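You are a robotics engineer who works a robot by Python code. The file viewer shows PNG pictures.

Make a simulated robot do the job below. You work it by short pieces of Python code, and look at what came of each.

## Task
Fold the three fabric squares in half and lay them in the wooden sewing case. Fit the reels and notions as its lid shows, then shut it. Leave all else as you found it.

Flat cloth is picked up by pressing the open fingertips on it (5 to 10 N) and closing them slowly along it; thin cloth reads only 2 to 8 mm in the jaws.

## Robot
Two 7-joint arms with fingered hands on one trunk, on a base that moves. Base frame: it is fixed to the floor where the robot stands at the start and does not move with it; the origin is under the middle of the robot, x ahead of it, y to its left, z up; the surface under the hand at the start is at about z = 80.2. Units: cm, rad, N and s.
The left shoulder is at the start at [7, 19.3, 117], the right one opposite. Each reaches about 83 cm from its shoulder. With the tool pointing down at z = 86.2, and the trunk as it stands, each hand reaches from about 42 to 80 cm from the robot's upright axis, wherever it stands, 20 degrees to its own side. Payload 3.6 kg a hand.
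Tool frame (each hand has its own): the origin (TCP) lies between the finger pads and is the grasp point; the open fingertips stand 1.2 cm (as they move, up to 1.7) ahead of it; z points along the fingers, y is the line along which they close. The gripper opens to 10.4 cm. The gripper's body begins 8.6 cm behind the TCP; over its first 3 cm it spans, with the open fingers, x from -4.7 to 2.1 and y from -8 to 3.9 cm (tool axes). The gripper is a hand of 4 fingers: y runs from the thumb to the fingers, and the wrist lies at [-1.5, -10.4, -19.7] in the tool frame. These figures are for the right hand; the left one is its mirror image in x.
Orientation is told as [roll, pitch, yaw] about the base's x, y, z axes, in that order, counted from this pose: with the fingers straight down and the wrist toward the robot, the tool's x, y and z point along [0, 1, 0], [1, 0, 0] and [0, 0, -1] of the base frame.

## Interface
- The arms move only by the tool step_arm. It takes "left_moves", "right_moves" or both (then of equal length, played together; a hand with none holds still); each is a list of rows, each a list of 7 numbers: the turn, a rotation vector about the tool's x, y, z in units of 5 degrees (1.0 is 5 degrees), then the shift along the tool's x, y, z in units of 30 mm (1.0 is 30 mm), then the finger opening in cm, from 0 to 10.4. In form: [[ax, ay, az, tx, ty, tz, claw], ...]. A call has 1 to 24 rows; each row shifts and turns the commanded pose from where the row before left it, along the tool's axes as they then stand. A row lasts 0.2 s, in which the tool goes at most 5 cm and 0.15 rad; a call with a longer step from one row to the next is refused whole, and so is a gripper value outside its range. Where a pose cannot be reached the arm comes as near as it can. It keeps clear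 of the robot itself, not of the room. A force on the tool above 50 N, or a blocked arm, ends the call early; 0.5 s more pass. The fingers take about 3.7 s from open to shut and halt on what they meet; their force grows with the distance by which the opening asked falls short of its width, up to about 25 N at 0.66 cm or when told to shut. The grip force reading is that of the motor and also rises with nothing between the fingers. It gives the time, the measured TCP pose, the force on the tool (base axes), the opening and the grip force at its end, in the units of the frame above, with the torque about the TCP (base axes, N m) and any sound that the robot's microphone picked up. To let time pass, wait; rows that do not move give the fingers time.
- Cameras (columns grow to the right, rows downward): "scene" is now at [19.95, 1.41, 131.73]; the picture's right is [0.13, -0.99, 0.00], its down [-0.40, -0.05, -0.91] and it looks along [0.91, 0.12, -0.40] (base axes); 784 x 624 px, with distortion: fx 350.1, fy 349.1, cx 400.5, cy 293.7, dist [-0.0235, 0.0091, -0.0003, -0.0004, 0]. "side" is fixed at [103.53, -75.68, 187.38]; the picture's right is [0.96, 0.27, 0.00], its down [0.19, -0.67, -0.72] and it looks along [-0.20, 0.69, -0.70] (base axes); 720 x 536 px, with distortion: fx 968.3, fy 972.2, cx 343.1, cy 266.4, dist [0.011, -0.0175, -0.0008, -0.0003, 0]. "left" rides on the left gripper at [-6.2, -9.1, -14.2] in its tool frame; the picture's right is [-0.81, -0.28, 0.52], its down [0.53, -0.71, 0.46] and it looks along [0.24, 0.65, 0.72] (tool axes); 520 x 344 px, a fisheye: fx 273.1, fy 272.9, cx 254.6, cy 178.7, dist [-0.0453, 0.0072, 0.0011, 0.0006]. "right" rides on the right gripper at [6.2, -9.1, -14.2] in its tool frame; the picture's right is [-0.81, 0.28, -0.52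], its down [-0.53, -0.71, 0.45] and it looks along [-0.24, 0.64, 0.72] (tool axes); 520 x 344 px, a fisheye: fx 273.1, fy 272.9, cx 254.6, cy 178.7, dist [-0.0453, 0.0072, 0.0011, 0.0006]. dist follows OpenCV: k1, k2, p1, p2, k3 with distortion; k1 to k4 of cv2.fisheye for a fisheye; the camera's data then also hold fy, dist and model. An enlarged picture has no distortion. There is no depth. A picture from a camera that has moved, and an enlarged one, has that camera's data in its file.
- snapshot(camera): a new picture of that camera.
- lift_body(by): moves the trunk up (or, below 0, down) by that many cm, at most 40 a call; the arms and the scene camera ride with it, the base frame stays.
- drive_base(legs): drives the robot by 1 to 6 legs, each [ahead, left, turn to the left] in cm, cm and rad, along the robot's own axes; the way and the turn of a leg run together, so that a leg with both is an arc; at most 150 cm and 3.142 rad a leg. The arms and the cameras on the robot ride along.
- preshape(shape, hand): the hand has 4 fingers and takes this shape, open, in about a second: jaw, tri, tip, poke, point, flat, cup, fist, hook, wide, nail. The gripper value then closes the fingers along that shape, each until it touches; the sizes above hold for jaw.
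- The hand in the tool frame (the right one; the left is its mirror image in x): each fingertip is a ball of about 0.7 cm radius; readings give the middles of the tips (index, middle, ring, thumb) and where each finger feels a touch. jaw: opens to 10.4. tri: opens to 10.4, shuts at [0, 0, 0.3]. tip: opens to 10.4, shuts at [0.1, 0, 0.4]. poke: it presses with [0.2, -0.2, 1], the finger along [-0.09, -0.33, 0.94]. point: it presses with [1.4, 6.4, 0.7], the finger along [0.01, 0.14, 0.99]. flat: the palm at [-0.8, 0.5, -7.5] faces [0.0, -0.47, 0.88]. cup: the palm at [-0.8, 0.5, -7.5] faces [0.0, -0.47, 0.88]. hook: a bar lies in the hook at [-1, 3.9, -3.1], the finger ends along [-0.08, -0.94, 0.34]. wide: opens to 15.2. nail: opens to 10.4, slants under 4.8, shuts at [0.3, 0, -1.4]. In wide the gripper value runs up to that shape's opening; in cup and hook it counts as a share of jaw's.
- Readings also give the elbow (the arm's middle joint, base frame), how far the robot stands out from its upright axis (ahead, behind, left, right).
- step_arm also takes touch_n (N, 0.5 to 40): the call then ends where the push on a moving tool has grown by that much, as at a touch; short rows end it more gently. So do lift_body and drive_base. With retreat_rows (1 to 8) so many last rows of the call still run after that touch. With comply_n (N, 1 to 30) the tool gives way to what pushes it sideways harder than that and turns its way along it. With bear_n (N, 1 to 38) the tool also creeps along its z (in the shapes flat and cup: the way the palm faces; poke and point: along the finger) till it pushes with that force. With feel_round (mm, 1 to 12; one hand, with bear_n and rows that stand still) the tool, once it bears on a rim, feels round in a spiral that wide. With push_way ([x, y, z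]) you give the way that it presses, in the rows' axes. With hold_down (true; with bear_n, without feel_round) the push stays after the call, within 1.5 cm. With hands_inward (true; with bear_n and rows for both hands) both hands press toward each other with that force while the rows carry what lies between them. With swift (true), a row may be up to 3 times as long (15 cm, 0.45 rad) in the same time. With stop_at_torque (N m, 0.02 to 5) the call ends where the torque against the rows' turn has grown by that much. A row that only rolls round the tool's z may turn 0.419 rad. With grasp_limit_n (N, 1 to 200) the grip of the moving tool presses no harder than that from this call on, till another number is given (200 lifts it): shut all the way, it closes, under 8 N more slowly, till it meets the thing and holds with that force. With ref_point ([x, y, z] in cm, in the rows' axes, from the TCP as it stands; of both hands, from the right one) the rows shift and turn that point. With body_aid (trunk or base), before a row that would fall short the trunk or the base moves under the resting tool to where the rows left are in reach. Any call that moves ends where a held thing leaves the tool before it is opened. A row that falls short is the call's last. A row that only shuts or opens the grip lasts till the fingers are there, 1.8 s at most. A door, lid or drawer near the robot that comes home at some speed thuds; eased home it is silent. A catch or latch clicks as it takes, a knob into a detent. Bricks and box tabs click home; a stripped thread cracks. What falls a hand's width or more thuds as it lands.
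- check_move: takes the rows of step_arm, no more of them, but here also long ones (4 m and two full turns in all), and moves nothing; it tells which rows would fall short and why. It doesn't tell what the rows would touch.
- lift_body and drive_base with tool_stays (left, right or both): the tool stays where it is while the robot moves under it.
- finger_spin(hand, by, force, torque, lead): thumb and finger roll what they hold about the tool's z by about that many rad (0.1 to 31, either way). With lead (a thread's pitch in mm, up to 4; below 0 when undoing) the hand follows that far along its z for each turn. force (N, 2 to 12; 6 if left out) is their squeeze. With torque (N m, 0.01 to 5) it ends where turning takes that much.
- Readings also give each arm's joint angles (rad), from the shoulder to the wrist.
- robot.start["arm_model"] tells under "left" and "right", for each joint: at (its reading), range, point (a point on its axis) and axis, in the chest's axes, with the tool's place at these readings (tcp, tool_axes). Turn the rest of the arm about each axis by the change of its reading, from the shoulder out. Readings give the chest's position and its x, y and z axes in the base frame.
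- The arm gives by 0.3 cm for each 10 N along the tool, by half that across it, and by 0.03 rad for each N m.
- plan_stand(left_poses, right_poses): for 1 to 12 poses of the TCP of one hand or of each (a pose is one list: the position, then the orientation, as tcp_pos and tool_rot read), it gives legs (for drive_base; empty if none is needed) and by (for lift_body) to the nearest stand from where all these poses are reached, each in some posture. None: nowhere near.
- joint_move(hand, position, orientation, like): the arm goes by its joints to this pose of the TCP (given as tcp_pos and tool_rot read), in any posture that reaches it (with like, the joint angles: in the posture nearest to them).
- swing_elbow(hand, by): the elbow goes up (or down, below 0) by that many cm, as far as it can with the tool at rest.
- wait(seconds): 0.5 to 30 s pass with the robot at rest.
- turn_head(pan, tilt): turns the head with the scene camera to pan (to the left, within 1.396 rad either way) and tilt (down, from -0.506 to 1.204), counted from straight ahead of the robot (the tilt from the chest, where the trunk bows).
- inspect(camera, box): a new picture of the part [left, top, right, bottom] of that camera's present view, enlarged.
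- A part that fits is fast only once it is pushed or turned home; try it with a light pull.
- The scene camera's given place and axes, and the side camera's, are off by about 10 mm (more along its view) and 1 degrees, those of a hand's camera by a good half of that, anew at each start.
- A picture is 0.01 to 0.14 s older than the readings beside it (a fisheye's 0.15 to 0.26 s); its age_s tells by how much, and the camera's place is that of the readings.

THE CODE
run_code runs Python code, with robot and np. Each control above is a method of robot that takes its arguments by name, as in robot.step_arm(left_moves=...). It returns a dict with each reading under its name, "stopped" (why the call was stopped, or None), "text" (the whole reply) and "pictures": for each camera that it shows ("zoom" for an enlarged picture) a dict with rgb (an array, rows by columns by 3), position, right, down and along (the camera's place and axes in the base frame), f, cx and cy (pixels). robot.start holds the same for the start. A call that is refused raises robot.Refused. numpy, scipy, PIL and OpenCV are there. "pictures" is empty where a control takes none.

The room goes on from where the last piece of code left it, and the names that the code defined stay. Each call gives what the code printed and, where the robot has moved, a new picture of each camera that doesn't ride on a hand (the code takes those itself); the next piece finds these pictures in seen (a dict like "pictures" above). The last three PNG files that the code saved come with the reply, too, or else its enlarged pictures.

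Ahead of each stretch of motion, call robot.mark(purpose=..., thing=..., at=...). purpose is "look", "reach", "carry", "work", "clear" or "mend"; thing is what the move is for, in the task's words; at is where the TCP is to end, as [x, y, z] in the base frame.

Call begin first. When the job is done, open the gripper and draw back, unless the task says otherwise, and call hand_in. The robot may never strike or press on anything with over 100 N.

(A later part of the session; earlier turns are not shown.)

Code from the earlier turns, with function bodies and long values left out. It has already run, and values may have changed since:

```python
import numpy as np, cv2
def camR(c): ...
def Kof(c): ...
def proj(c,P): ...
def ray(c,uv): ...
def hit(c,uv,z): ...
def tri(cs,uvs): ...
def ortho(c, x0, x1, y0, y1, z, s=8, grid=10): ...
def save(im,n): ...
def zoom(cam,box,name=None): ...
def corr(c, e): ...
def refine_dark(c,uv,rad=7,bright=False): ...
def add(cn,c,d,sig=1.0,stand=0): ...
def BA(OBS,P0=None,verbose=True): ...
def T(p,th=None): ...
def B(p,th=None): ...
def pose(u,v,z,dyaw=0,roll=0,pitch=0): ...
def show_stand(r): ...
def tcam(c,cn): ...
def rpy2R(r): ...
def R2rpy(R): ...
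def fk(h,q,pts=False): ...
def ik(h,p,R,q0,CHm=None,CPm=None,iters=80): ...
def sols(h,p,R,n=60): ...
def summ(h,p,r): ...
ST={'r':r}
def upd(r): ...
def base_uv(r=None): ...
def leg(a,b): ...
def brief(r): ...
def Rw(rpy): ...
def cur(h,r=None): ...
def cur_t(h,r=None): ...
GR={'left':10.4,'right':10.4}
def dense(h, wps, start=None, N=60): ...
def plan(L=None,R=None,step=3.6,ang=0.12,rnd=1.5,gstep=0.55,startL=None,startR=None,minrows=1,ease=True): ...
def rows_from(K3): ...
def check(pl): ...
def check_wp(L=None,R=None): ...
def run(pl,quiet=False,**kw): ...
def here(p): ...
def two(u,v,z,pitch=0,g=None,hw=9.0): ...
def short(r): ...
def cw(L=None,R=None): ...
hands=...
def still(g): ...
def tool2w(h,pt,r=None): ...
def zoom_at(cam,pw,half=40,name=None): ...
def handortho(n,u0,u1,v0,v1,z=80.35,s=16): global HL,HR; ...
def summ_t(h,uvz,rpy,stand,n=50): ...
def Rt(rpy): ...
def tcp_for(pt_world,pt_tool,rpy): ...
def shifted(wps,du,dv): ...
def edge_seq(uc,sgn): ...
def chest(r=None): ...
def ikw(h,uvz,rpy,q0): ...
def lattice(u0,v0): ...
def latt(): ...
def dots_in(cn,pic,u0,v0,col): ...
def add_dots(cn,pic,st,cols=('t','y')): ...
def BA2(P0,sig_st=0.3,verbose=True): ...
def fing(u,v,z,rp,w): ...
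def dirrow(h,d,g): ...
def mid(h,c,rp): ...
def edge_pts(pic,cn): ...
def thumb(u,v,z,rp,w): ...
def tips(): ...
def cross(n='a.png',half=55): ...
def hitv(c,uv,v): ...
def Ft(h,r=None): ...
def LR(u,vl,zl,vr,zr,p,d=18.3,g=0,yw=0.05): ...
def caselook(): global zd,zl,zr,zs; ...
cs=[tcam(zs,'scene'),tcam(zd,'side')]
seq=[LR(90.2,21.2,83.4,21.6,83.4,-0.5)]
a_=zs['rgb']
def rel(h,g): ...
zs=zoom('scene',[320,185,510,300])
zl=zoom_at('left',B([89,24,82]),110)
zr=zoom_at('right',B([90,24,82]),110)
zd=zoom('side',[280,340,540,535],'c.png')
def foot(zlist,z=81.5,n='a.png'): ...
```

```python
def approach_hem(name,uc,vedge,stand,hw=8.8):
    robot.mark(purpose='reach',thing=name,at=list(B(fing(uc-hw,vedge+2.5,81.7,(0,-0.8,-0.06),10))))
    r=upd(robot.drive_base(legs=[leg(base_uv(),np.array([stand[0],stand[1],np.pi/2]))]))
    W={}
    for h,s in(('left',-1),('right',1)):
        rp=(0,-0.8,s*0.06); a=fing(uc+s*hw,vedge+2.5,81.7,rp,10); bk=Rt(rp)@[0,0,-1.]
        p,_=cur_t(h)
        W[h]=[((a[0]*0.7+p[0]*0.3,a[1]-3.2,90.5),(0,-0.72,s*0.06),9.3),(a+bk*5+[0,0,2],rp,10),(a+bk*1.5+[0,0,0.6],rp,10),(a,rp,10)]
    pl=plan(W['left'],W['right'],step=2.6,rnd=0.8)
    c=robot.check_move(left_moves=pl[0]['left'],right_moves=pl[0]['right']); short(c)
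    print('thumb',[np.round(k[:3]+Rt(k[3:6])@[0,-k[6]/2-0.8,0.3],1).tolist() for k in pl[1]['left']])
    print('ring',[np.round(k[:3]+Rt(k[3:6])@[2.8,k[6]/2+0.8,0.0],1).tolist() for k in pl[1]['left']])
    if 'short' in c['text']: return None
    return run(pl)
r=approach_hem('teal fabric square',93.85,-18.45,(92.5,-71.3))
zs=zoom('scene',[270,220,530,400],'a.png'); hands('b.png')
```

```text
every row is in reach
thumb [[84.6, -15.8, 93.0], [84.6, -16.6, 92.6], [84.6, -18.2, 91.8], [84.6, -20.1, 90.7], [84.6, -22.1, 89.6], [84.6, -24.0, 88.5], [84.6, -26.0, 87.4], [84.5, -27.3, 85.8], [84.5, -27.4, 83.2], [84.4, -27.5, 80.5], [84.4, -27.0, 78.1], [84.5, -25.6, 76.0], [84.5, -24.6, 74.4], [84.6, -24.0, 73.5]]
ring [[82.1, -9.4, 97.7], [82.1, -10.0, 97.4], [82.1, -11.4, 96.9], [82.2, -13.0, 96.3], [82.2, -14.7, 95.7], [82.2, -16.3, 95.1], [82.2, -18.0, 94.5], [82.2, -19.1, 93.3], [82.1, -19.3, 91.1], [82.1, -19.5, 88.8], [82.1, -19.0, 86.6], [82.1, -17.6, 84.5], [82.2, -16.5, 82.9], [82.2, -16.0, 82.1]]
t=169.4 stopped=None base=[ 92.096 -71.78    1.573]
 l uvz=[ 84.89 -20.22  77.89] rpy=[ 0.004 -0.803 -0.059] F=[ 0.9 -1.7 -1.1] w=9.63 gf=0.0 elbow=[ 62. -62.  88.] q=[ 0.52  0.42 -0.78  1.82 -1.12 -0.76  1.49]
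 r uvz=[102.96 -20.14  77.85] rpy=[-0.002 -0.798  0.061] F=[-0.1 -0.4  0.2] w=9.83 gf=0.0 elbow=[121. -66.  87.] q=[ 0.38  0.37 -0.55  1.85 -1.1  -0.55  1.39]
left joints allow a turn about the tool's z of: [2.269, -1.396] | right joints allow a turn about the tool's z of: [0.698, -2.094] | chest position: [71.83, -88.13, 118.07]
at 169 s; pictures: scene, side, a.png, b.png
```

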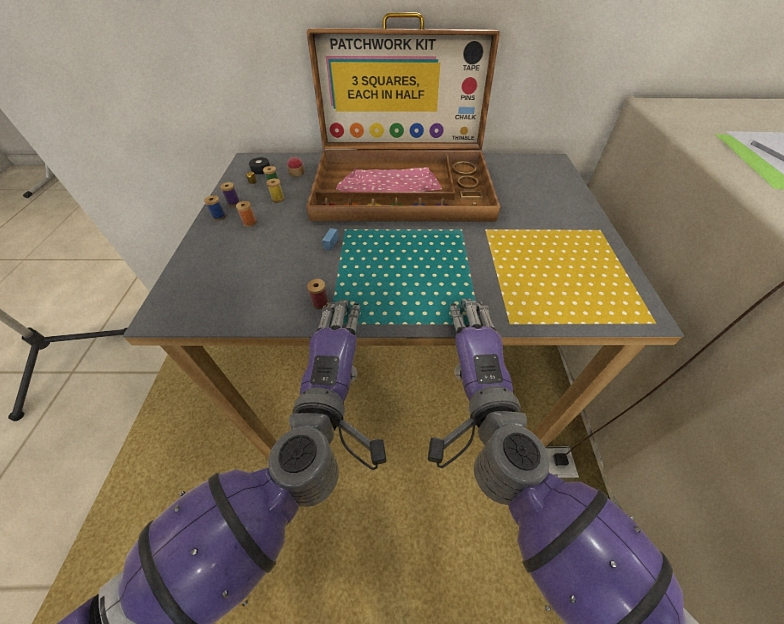

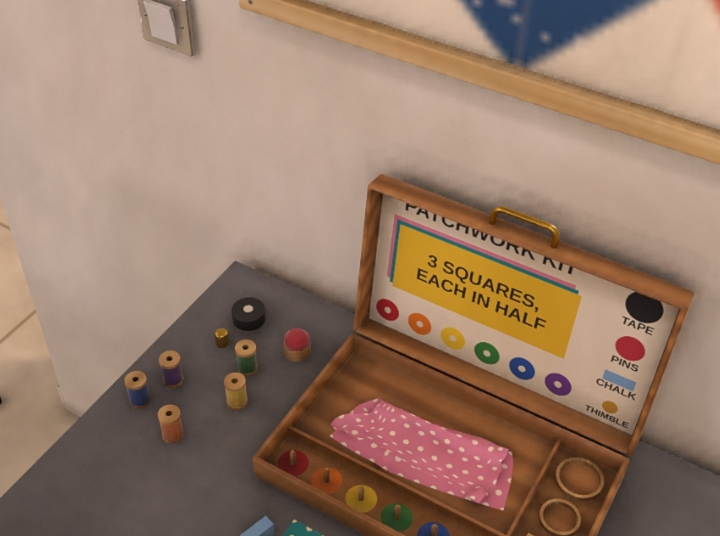

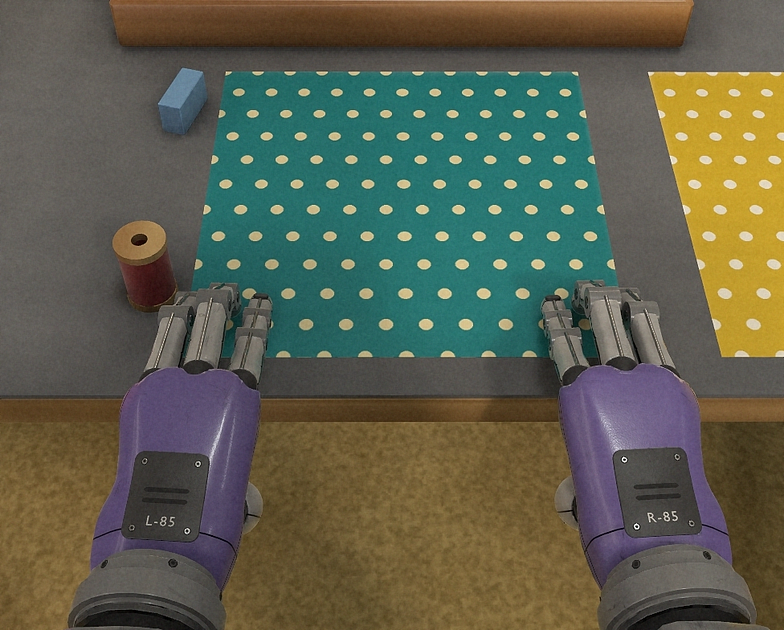

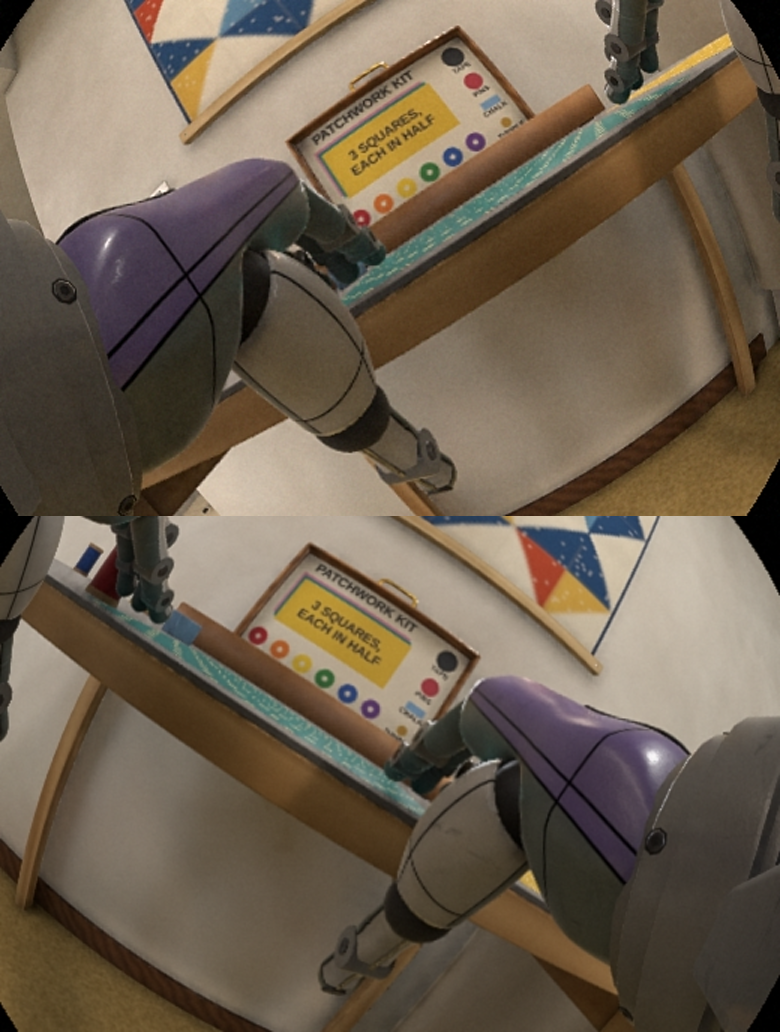

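```python
def drag_hem(name,dv,du=0.9):
    robot.mark(purpose='work',thing=name,at=list(B(cur_t('left')[0]+[du,dv,-0.8])))
    down=[0,float(-np.sin(0.8)),float(np.cos(0.8))]
    rl=[dirrow('left',[0,0,-0.2],10)]*2+[still(10)]*3; rr=[dirrow('right',[0,0,-0.2],10)]*2+[still(10)]*3
    w=np.array([0.5,0.8,1,1,1,1,1,1,0.8,0.5]); w/=w.sum()
    rl+=[dirrow('left',np.array([du+0.15,dv,0])*k,10) for k in w]; rr+=[dirrow('right',np.array([du-0.15,dv,0])*k,10) for k in w]
    r=upd(robot.step_arm(left_moves=rl,right_moves=rr,bear_n=2.8,push_way=down)); brief(r); tips(); return r
r=drag_hem('teal fabric square',-5.05)
zs=zoom('scene',[270,220,530,400],'a.png'); hands('b.png')
```

```text
t=172.9 stopped=None base=[ 92.096 -71.78    1.573]
 l uvz=[ 85.82 -25.11  77.17] rpy=[ 0.005 -0.81  -0.058] F=[0.2 0.6 3.7] w=9.63 gf=0.0 elbow=[ 62. -66.  88.] q=[ 0.39  0.42 -0.8   1.89 -1.25 -0.8   1.54]
 r uvz=[103.67 -25.17  76.97] rpy=[-0.002 -0.805  0.061] F=[0.4 1.1 3.2] w=9.77 gf=0.1 elbow=[122. -70.  88.] q=[ 0.21  0.39 -0.51  1.93 -1.28 -0.53  1.52]
left joints allow a turn about the tool's z of: [5.411, -0.873] | right joints allow a turn about the tool's z of: [0.698, -2.269] | chest position: [71.82, -88.14, 118.07]
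left [[86.62, -21.01, 80.96], [84.97, -20.84, 81.01], [83.3, -20.94, 81.2], [85.65, -28.91, 72.89]]
right [[102.82, -21.06, 80.86], [104.56, -20.88, 80.85], [106.2, -21.02, 81.1], [103.96, -29.05, 72.61]]
at 173 s; pictures: scene, side, a.png, b.png
```

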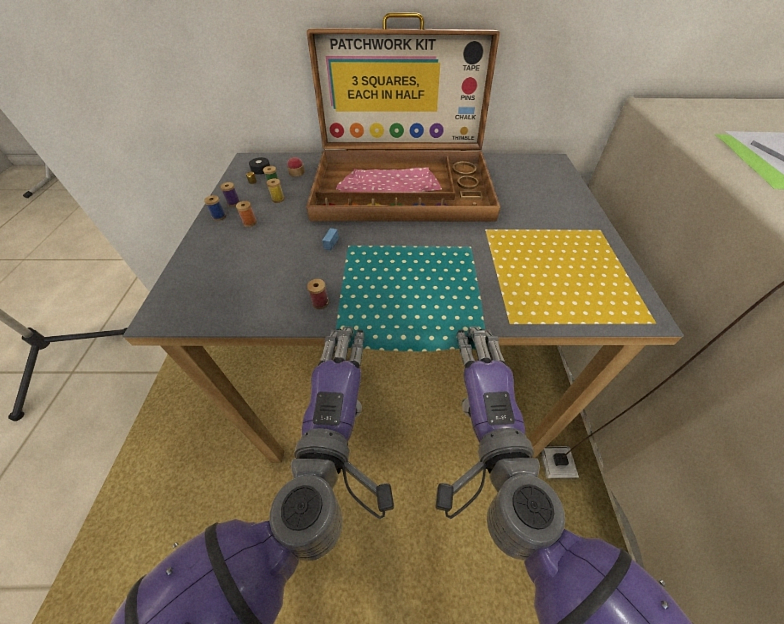

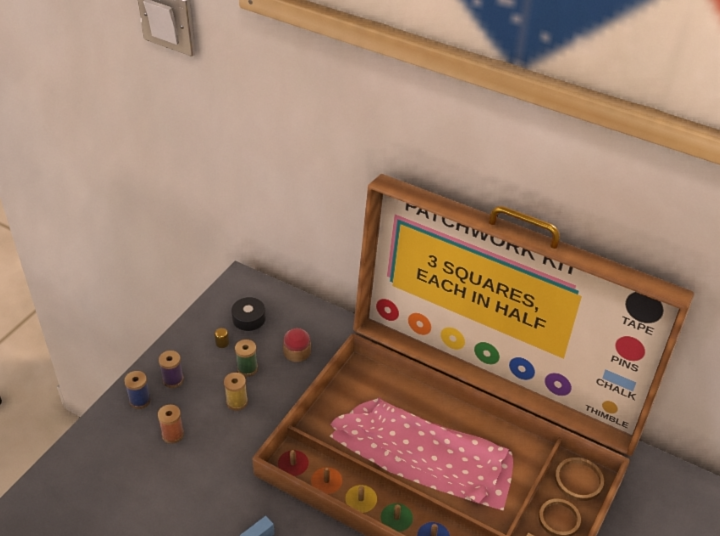

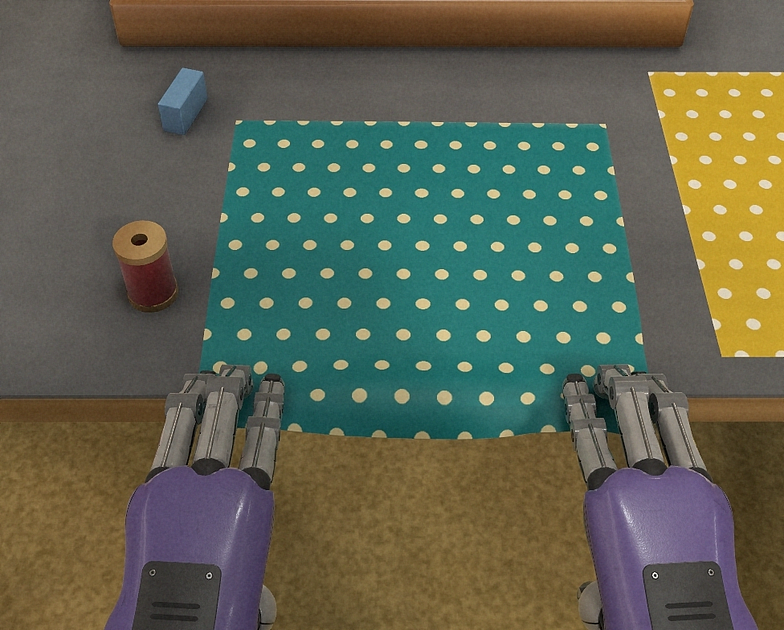

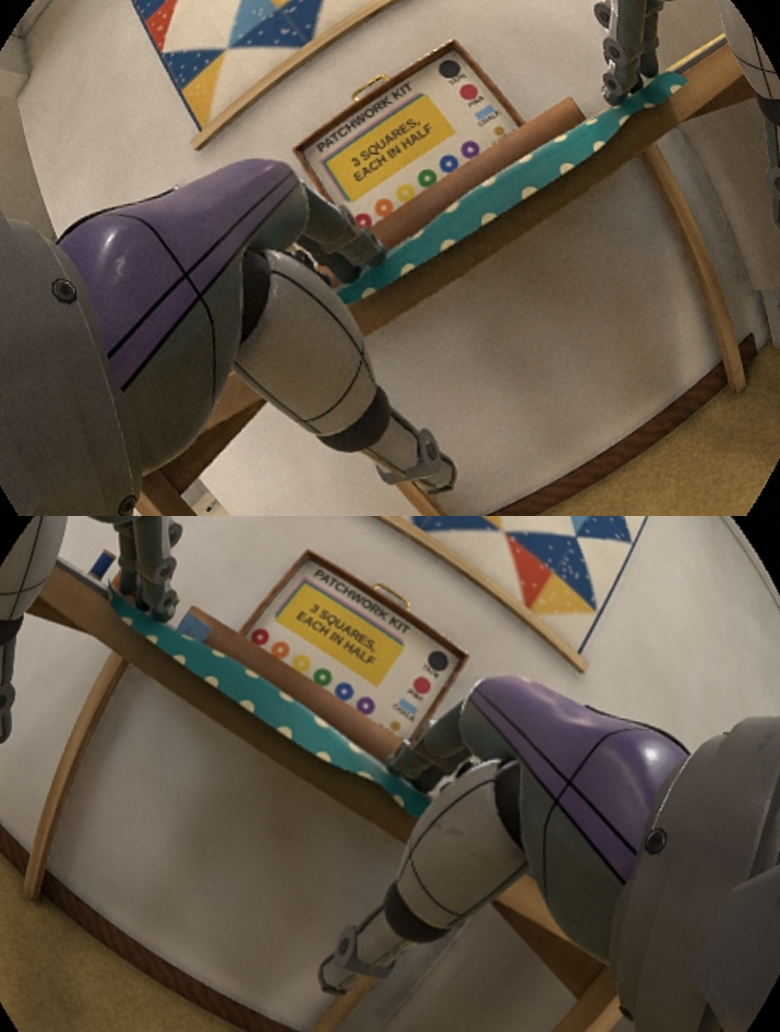

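```python
def scoop(name):
    GR['left']=GR['right']=10
    W={}
    for h,s in(('left',-1),('right',1)):
        p,rp0=cur_t(h); rp=(0,-1.0,s*0.05); u=T(tool2w(h,ST['r'][h+'_fingertips'][0]))[0]+s*0.75
        W[h]=[(p+[0,0,1.3],None,10),(thumb(u,-24.3,75.6,rp,7.2),(0,-0.95,s*0.05),7.2),(thumb(u,-22.2,76.9,rp,5.4),rp,5.4),(thumb(u,-22.15,78.5,rp,4.8),rp,4.8),(thumb(u,-22.25,79.65,rp,4.4),rp,4.4)]
    robot.mark(purpose='reach',thing=name,at=list(B(W['left'][-1][0])))
    pl=plan(W['left'],W['right'],step=1.0,rnd=0.2,gstep=0.5)
    print('finger',[np.round(k[:3]+Rt(k[3:6])@[0,k[6]/2+0.7,0.4],1).tolist()[1:] for k in pl[1]['left']])
    print('thumb',[np.round(k[:3]+Rt(k[3:6])@[0,-k[6]/2-0.8,0.3],1).tolist()[1:] for k in pl[1]['left']])
    c=robot.check_move(left_moves=pl[0]['left'],right_moves=pl[0]['right']); short(c)
    if 'short' in c['text']: return None
    r=run(pl); tips(); return r
r=scoop('teal fabric square'); cross(); hands('b.png')
```

```text
finger [[-20.9, 81.0], [-20.9, 81.4], [-20.9, 82.2], [-20.7, 82.4], [-20.4, 82.5], [-20.2, 82.6], [-19.9, 82.6], [-19.6, 82.7], [-19.4, 82.7], [-19.1, 82.7], [-18.9, 82.7], [-18.6, 82.7], [-18.5, 82.8], [-18.7, 83.6], [-18.9, 84.2], [-19.0, 84.5]]
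thumb [[-28.9, 72.8], [-28.9, 73.1], [-28.9, 73.9], [-28.2, 74.3], [-27.5, 74.5], [-26.7, 74.8], [-26.0, 75.1], [-25.2, 75.4], [-24.5, 75.7], [-23.9, 76.0], [-23.3, 76.3], [-22.7, 76.6], [-22.2, 77.2], [-22.2, 78.3], [-22.2, 79.2], [-22.3, 79.6]]
    every row is in reach
t=176.4 stopped=None base=[ 92.096 -71.78    1.573]
 l uvz=[ 86.02 -20.96  82.04] rpy=[ 0.002 -0.988 -0.058] F=[ 1.1 -2.1 -1.5] w=4.32 gf=0.0 elbow=[ 63. -63.  88.] q=[ 0.47  0.39 -0.78  1.85 -1.42 -0.76  1.66]
 r uvz=[103.55 -20.89  82.16] rpy=[ 0.002 -0.993  0.051] F=[ 0.1 -0.1 -0.2] w=4.26 gf=0.0 elbow=[121. -68.  87.] q=[ 0.3   0.35 -0.48  1.9  -1.52 -0.5   1.72]
left joints allow a turn about the tool's z of: [5.236, -1.396] | right joints allow a turn about the tool's z of: [0.873, -5.236] | chest position: [71.83, -88.12, 118.07]
left [[86.73, -19.16, 84.05], [85.04, -19.05, 84.21], [83.44, -19.46, 84.1], [85.99, -22.3, 79.43]]
right [[102.89, -19.13, 84.22], [104.5, -18.93, 84.39], [106.26, -19.33, 84.29], [103.45, -22.14, 79.72]]
at 177 s; pictures: scene, side, a.png, b.png
```

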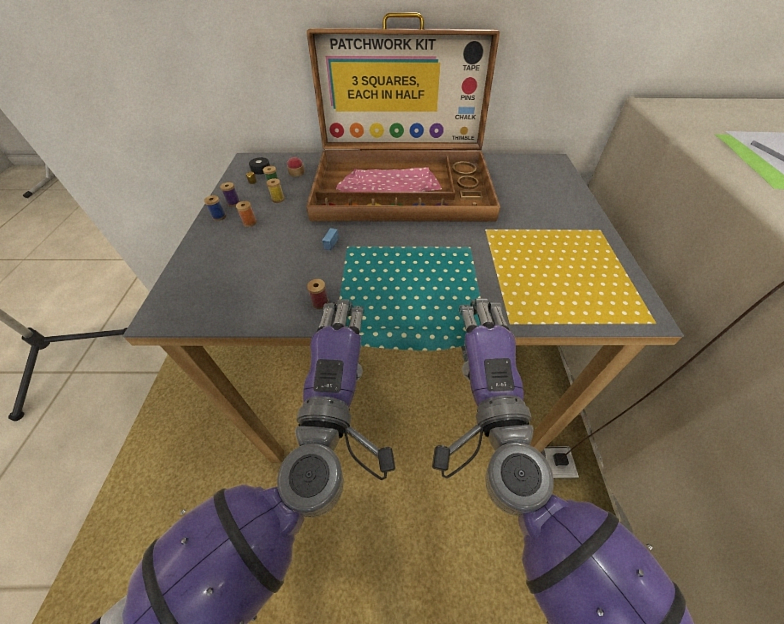

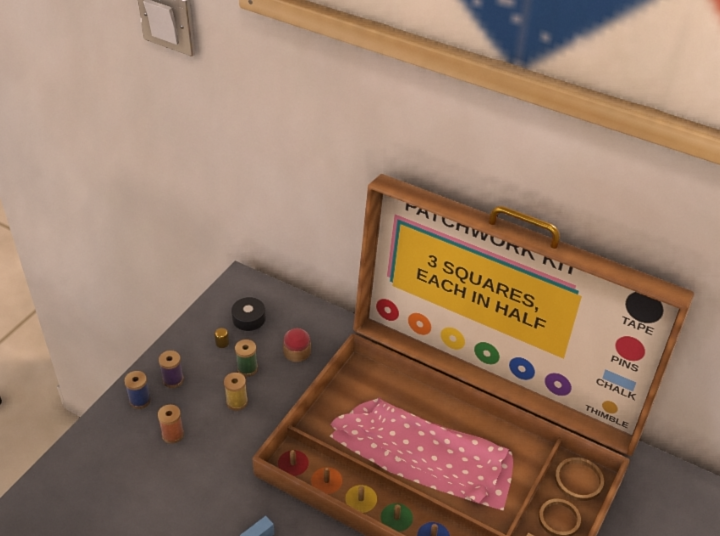

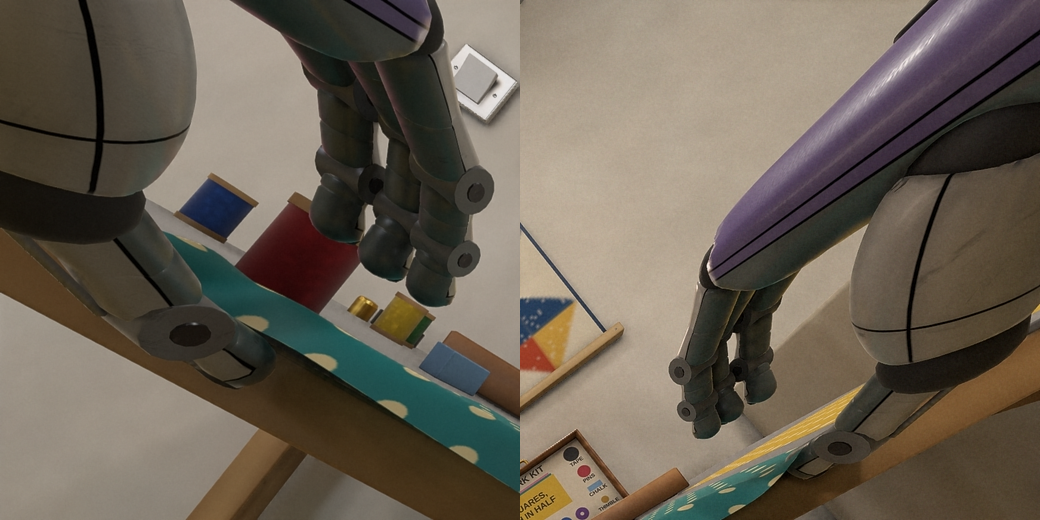

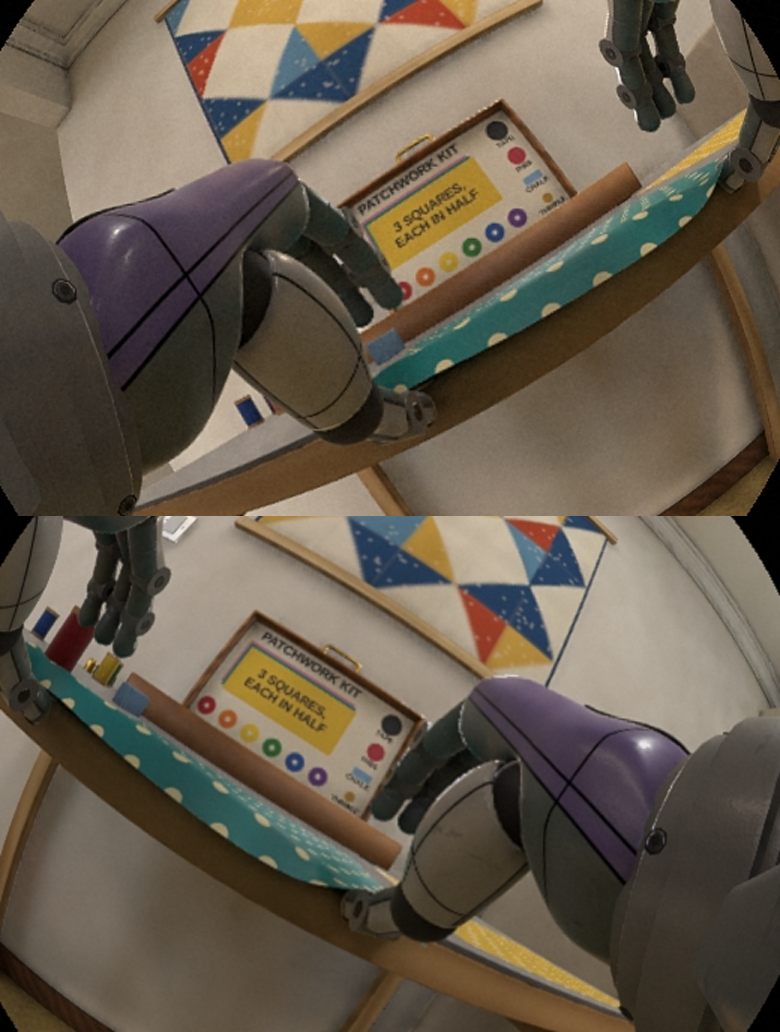

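```python
def pinch(name):
    W={}
    for h,s in(('left',-1),('right',1)):
        rp=(0,-1.0,s*0.05); u=T(tool2w(h,ST['r'][h+'_fingertips'][3]))[0]
        W[h]=[(thumb(u,-22.2,80.1,rp,0),rp,0)]
    robot.mark(purpose='work',thing=name,at=list(B(W['left'][0][0])))
    pl=plan(W['left'],W['right'],gstep=0.45,rnd=0,ease=False)
    for h in pl[0]: pl[0][h]+=[still(0)]*1
    r=run(pl,grasp_limit_n=10); tips(); return r
r=pinch('teal fabric square'); cross('a.png',40)
def lift1(name):
    pL,pR=cur_t('left')[0],cur_t('right')[0]
    robot.mark(purpose='carry',thing=name,at=list(B(pL+[0.15,-1,6])))
    return run(plan([(pL+[0.1,-0.6,1.2],None,0),(pL+[0.15,-1,6],None,0)],[(pR+[-0.1,-0.6,1.2],None,0),(pR+[-0.15,-1,6],None,0)],step=1.0,rnd=0.3))
if not r['stopped']:
    r=lift1('teal fabric square'); hands('b.png'); zs=zoom('scene',[290,230,520,400],'c.png')
```

```text
t=179.4 stopped=None base=[ 92.096 -71.78    1.573]
 l uvz=[ 85.94 -21.99  80.96] rpy=[-0.012 -0.998 -0.037] F=[ 0.8 -2.6 -0.3] w=0.00 gf=0.0 elbow=[ 63. -64.  88.] q=[ 0.44  0.39 -0.79  1.82 -1.5  -0.79  1.74]
 r uvz=[103.35 -22.07  80.91] rpy=[ 0.    -0.998  0.049] F=[ 0.1 -0.2  1. ] w=0.00 gf=6.4 elbow=[121. -68.  88.] q=[ 0.27  0.36 -0.51  1.87 -1.63 -0.55  1.82]
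left joints allow a turn about the tool's z of: [5.236, -1.222] | right joints allow a turn about the tool's z of: [0.873, -5.061] | chest position: [71.83, -88.13, 118.08]
left [[86.59, -21.42, 81.0], [84.79, -21.42, 81.05], [83.21, -21.72, 80.83], [85.96, -22.07, 80.09]]
right [[102.56, -21.53, 80.88], [104.45, -21.33, 80.82], [106.22, -21.94, 80.9], [103.37, -22.11, 79.8]]
t=182.3 stopped=None base=[ 92.096 -71.78    1.573]
 l uvz=[ 86.13 -23.01  86.9 ] rpy=[-0.012 -0.998 -0.038] F=[ 0.6 -1.7 -1.6] w=0.00 gf=9.6 elbow=[ 62. -65.  88.] q=[ 0.42  0.42 -0.77  2.06 -1.29 -0.81  1.46]
 r uvz=[103.24 -23.08  86.87] rpy=[ 0.    -0.998  0.049] F=[ 0.2 -0.3 -0.4] w=0.00 gf=10.0 elbow=[121. -70.  88.] q=[ 0.23  0.36 -0.46  2.11 -1.29 -0.53  1.43]
left joints allow a turn about the tool's z of: [5.236, -1.047] | right joints allow a turn about the tool's z of: [0.698, -5.061] | chest position: [71.84, -88.11, 118.02]
at 182 s; pictures: scene, side, a.png, b.png, c.png
```

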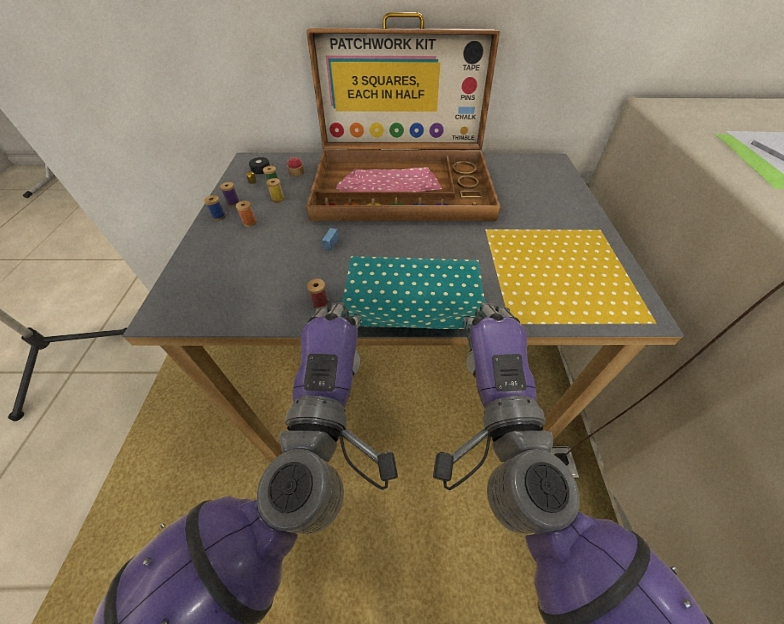

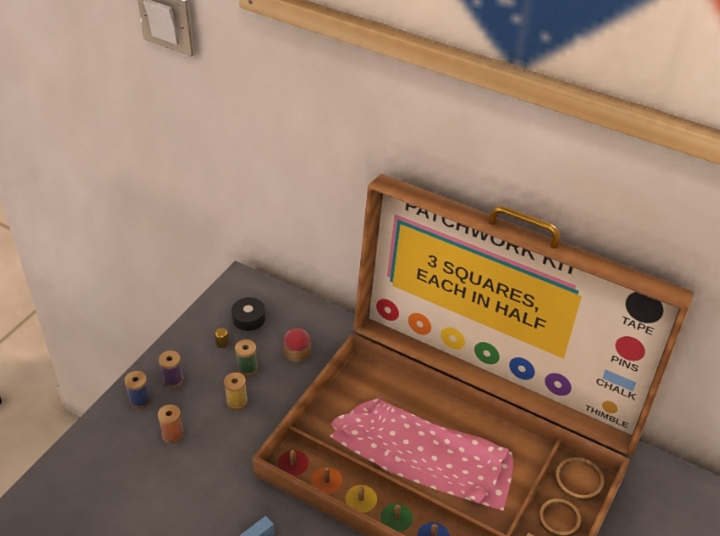

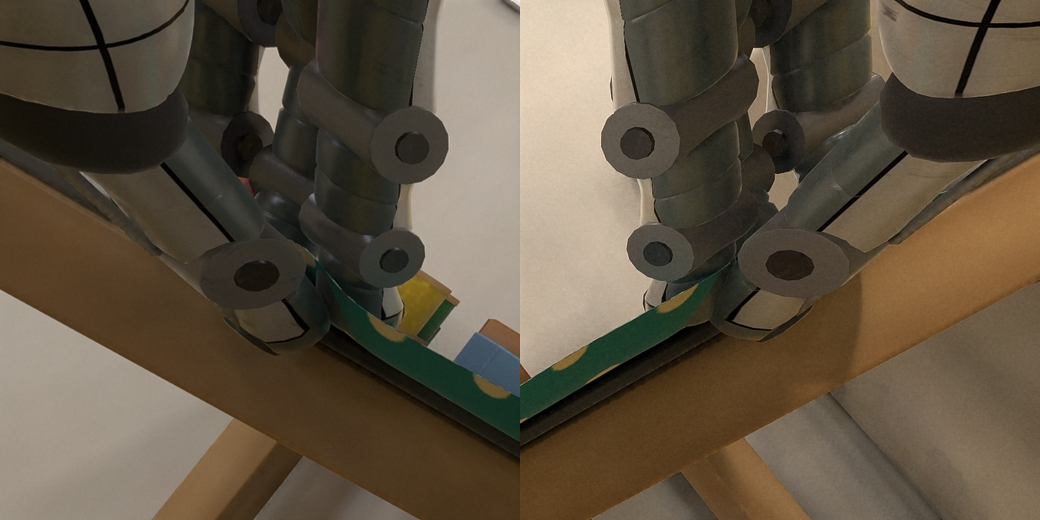

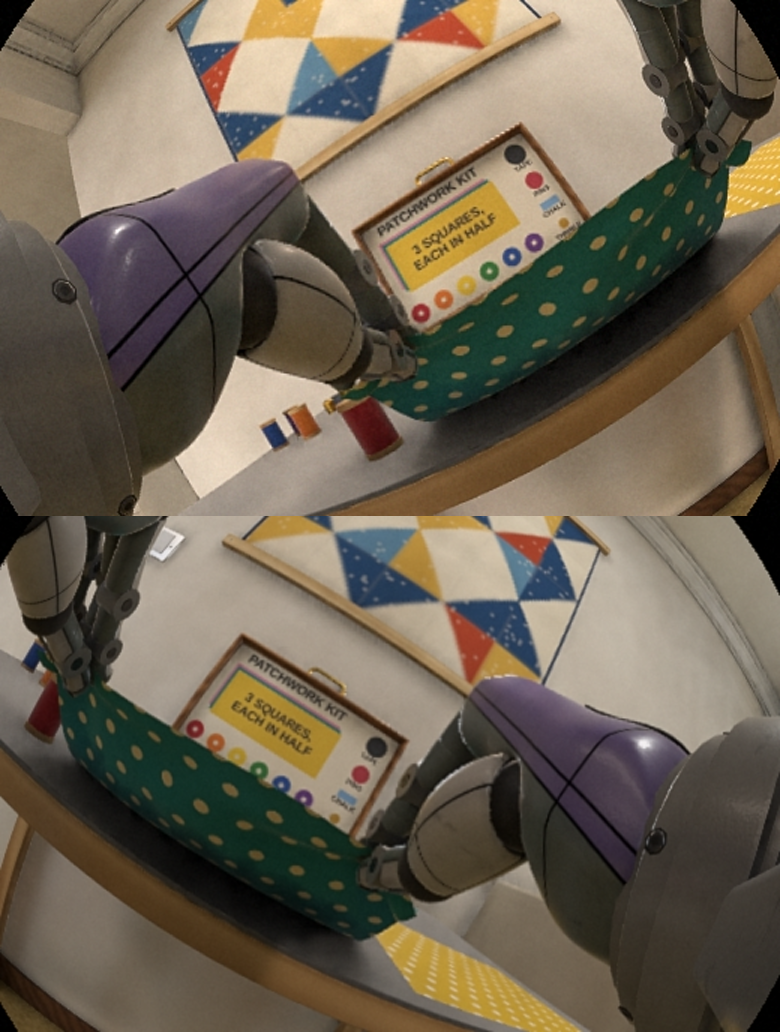

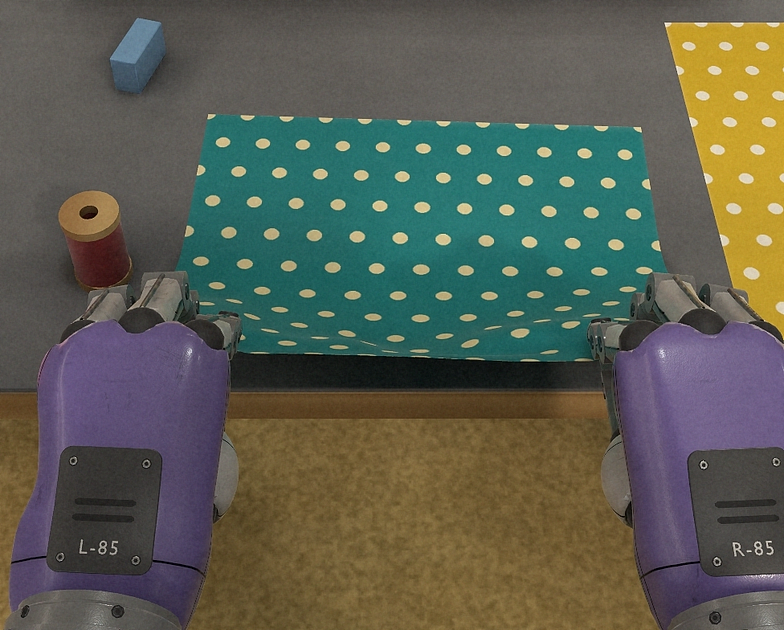

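```python
print(cur_t('left'),cur_t('right'),base_uv())
s=robot.snapshot(camera='side'); save(s['pictures']['side']['rgb'],'s.png') if False else None
from PIL import Image
Image.fromarray(s['pictures']['side']['rgb']).save('side.png')
s2=robot.snapshot(camera='scene'); Image.fromarray(s2['pictures']['scene']['rgb']).save('scene.png')
```

```text
(array([ 86.13073471, -23.01183474,  86.9       ]), array([-0.012     , -0.998     , -0.03799694])) (array([103.24026762, -23.07573927,  86.87      ]), array([ 3.12250226e-17, -9.98000000e-01,  4.90030610e-02])) [ 92.09603009 -71.77962484   1.57279939]
at 182 s; pictures: side.png, scene.png
```

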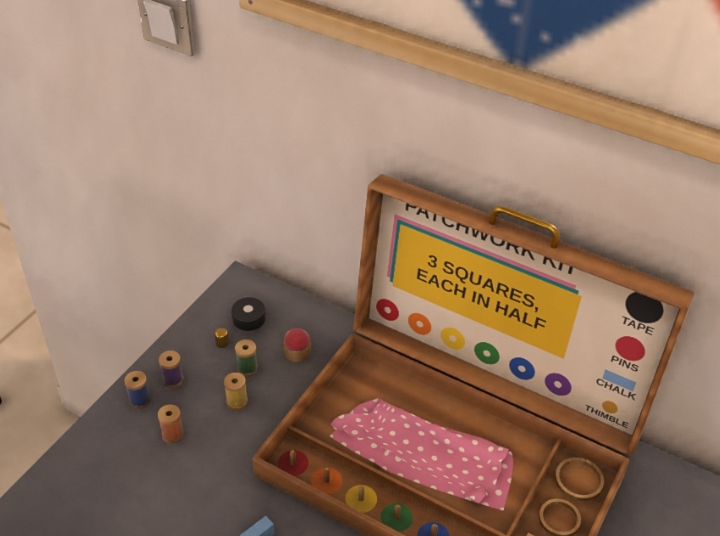

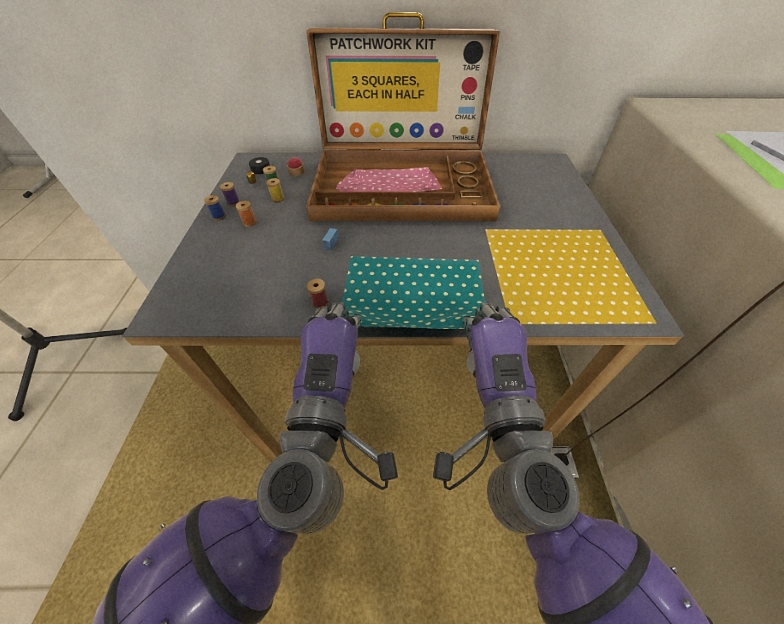

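```python
hands('a.png'); cross('b.png'); z=zoom('scene',[280,230,540,380],'c.png')
```

```text
at 182 s; pictures: a.png, b.png, c.png
```

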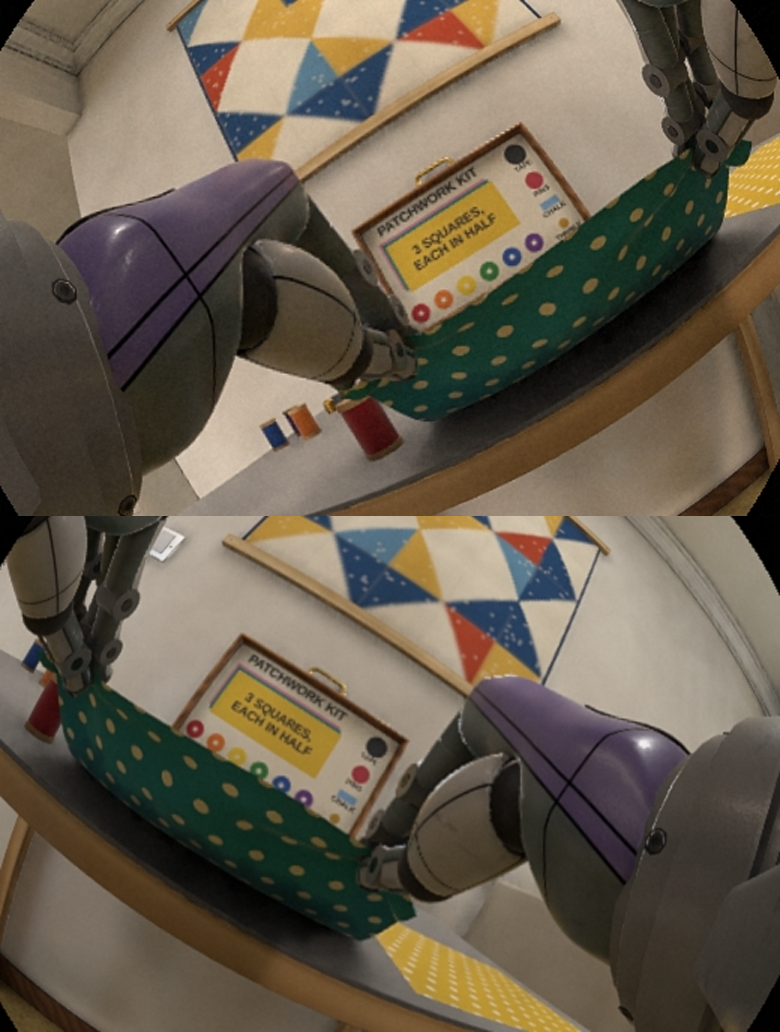

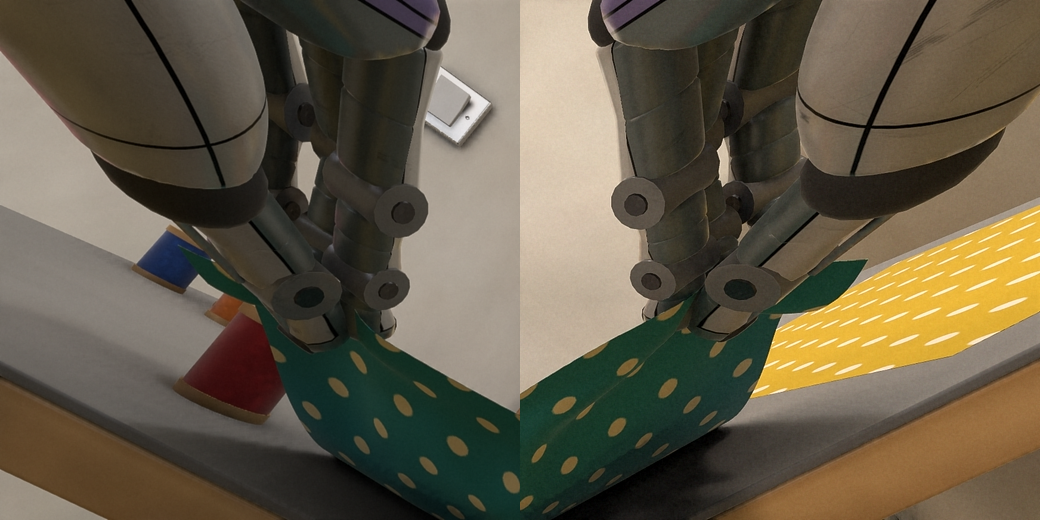

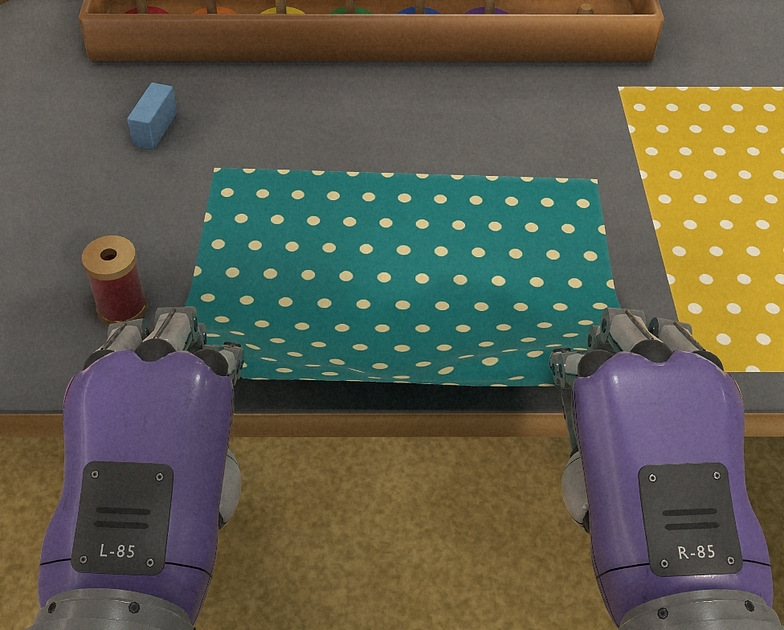

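```python
um=(cur_t('left')[0][0]+cur_t('right')[0][0])/2; D=17.1
wp=[LR(um,-22.3,93,-22.3,93,-0.95,d=D),LR(um,-19,102,-19,102,-0.85,d=D),LR(um,-18.5,107,-18.5,107,-0.75,d=D),LR(um,-19.5,110,-19.5,110,-0.7,d=D)]
L=[w[0] for w in wp]; R=[w[1] for w in wp]
pl=plan(L,R,step=1.8,rnd=1.0)
c=robot.check_move(left_moves=pl[0]['left'],right_moves=pl[0]['right']); short(c)
if 'short' not in c['text']:
    robot.mark(purpose='carry',thing='teal fabric square',at=list(B(L[-1][0])))
    run(pl); hands('a.png')
```

```text
every row is in reach
t=185.9 stopped=None base=[ 92.096 -71.78    1.573]
 l uvz=[ 86.23 -19.62 110.01] rpy=[-0.002 -0.702 -0.054] F=[ 0.6 -1.5 -0.8] w=0.00 gf=10.2 elbow=[ 68. -44.  94.] q=[ 1.15  0.21 -0.58  2.42 -0.17 -1.7   0.54]
 r uvz=[103.26 -19.66 110.04] rpy=[ 0.    -0.707  0.049] F=[ 0.2 -0.3 -0.3] w=0.00 gf=9.7 elbow=[122. -45.  95.] q=[ 1.11  0.38 -0.46  2.48 -0.01 -1.65  0.57]
left joints allow a turn about the tool's z of: [4.712, -1.047] | right joints allow a turn about the tool's z of: [1.047, -4.712] | chest position: [71.84, -88.12, 118.03]
at 186 s; pictures: scene, side, a.png
```

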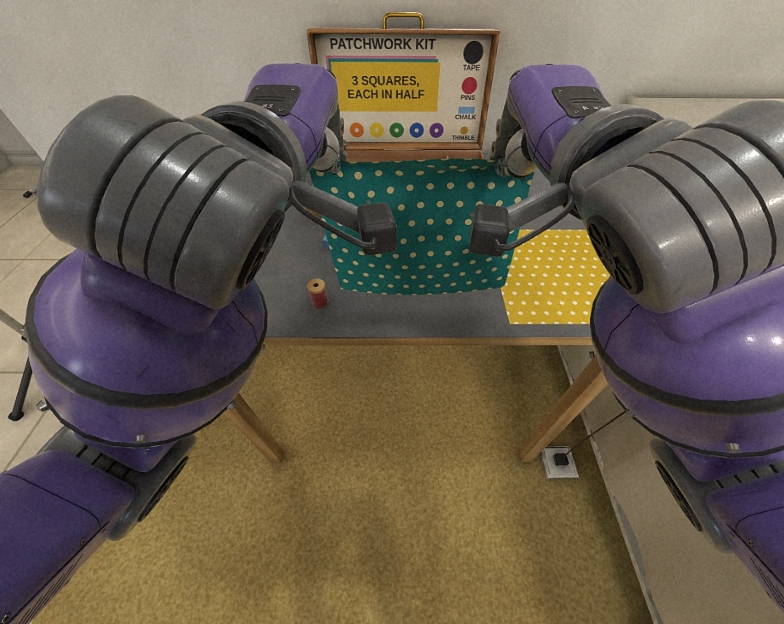

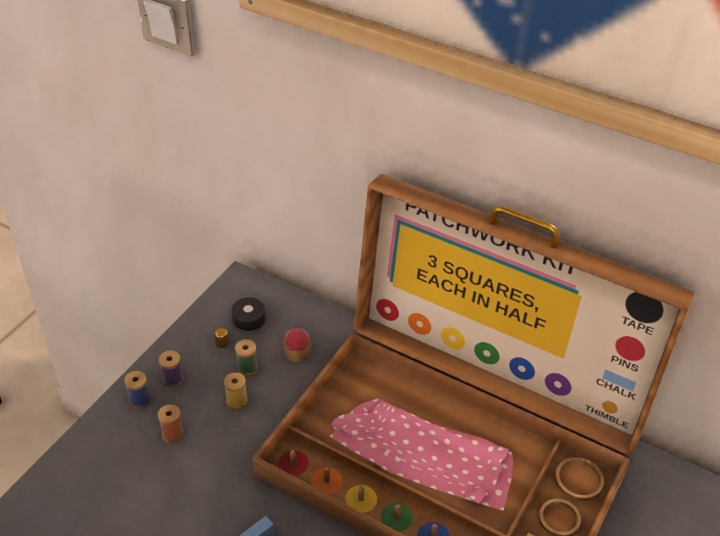

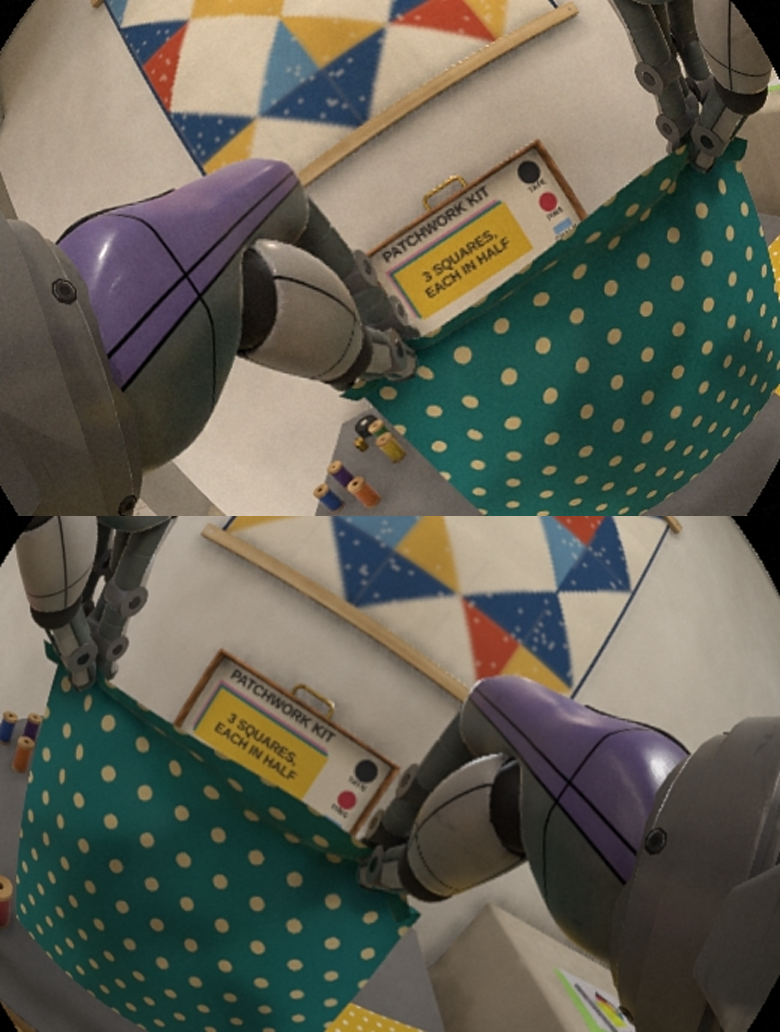

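```python
zs=zoom('scene',[290,140,550,320],'a.png'); zl=zoom('left',[380,200,520,344]); zr=zoom('right',[0,200,140,344]); save(np.hstack([zl['rgb'],zr['rgb']]),'b.png'); print(zs['rgb'].shape,zl['rgb'].shape)
```

```text
(630, 784, 3) (520, 520, 3)
at 186 s; pictures: a.png, b.png
```

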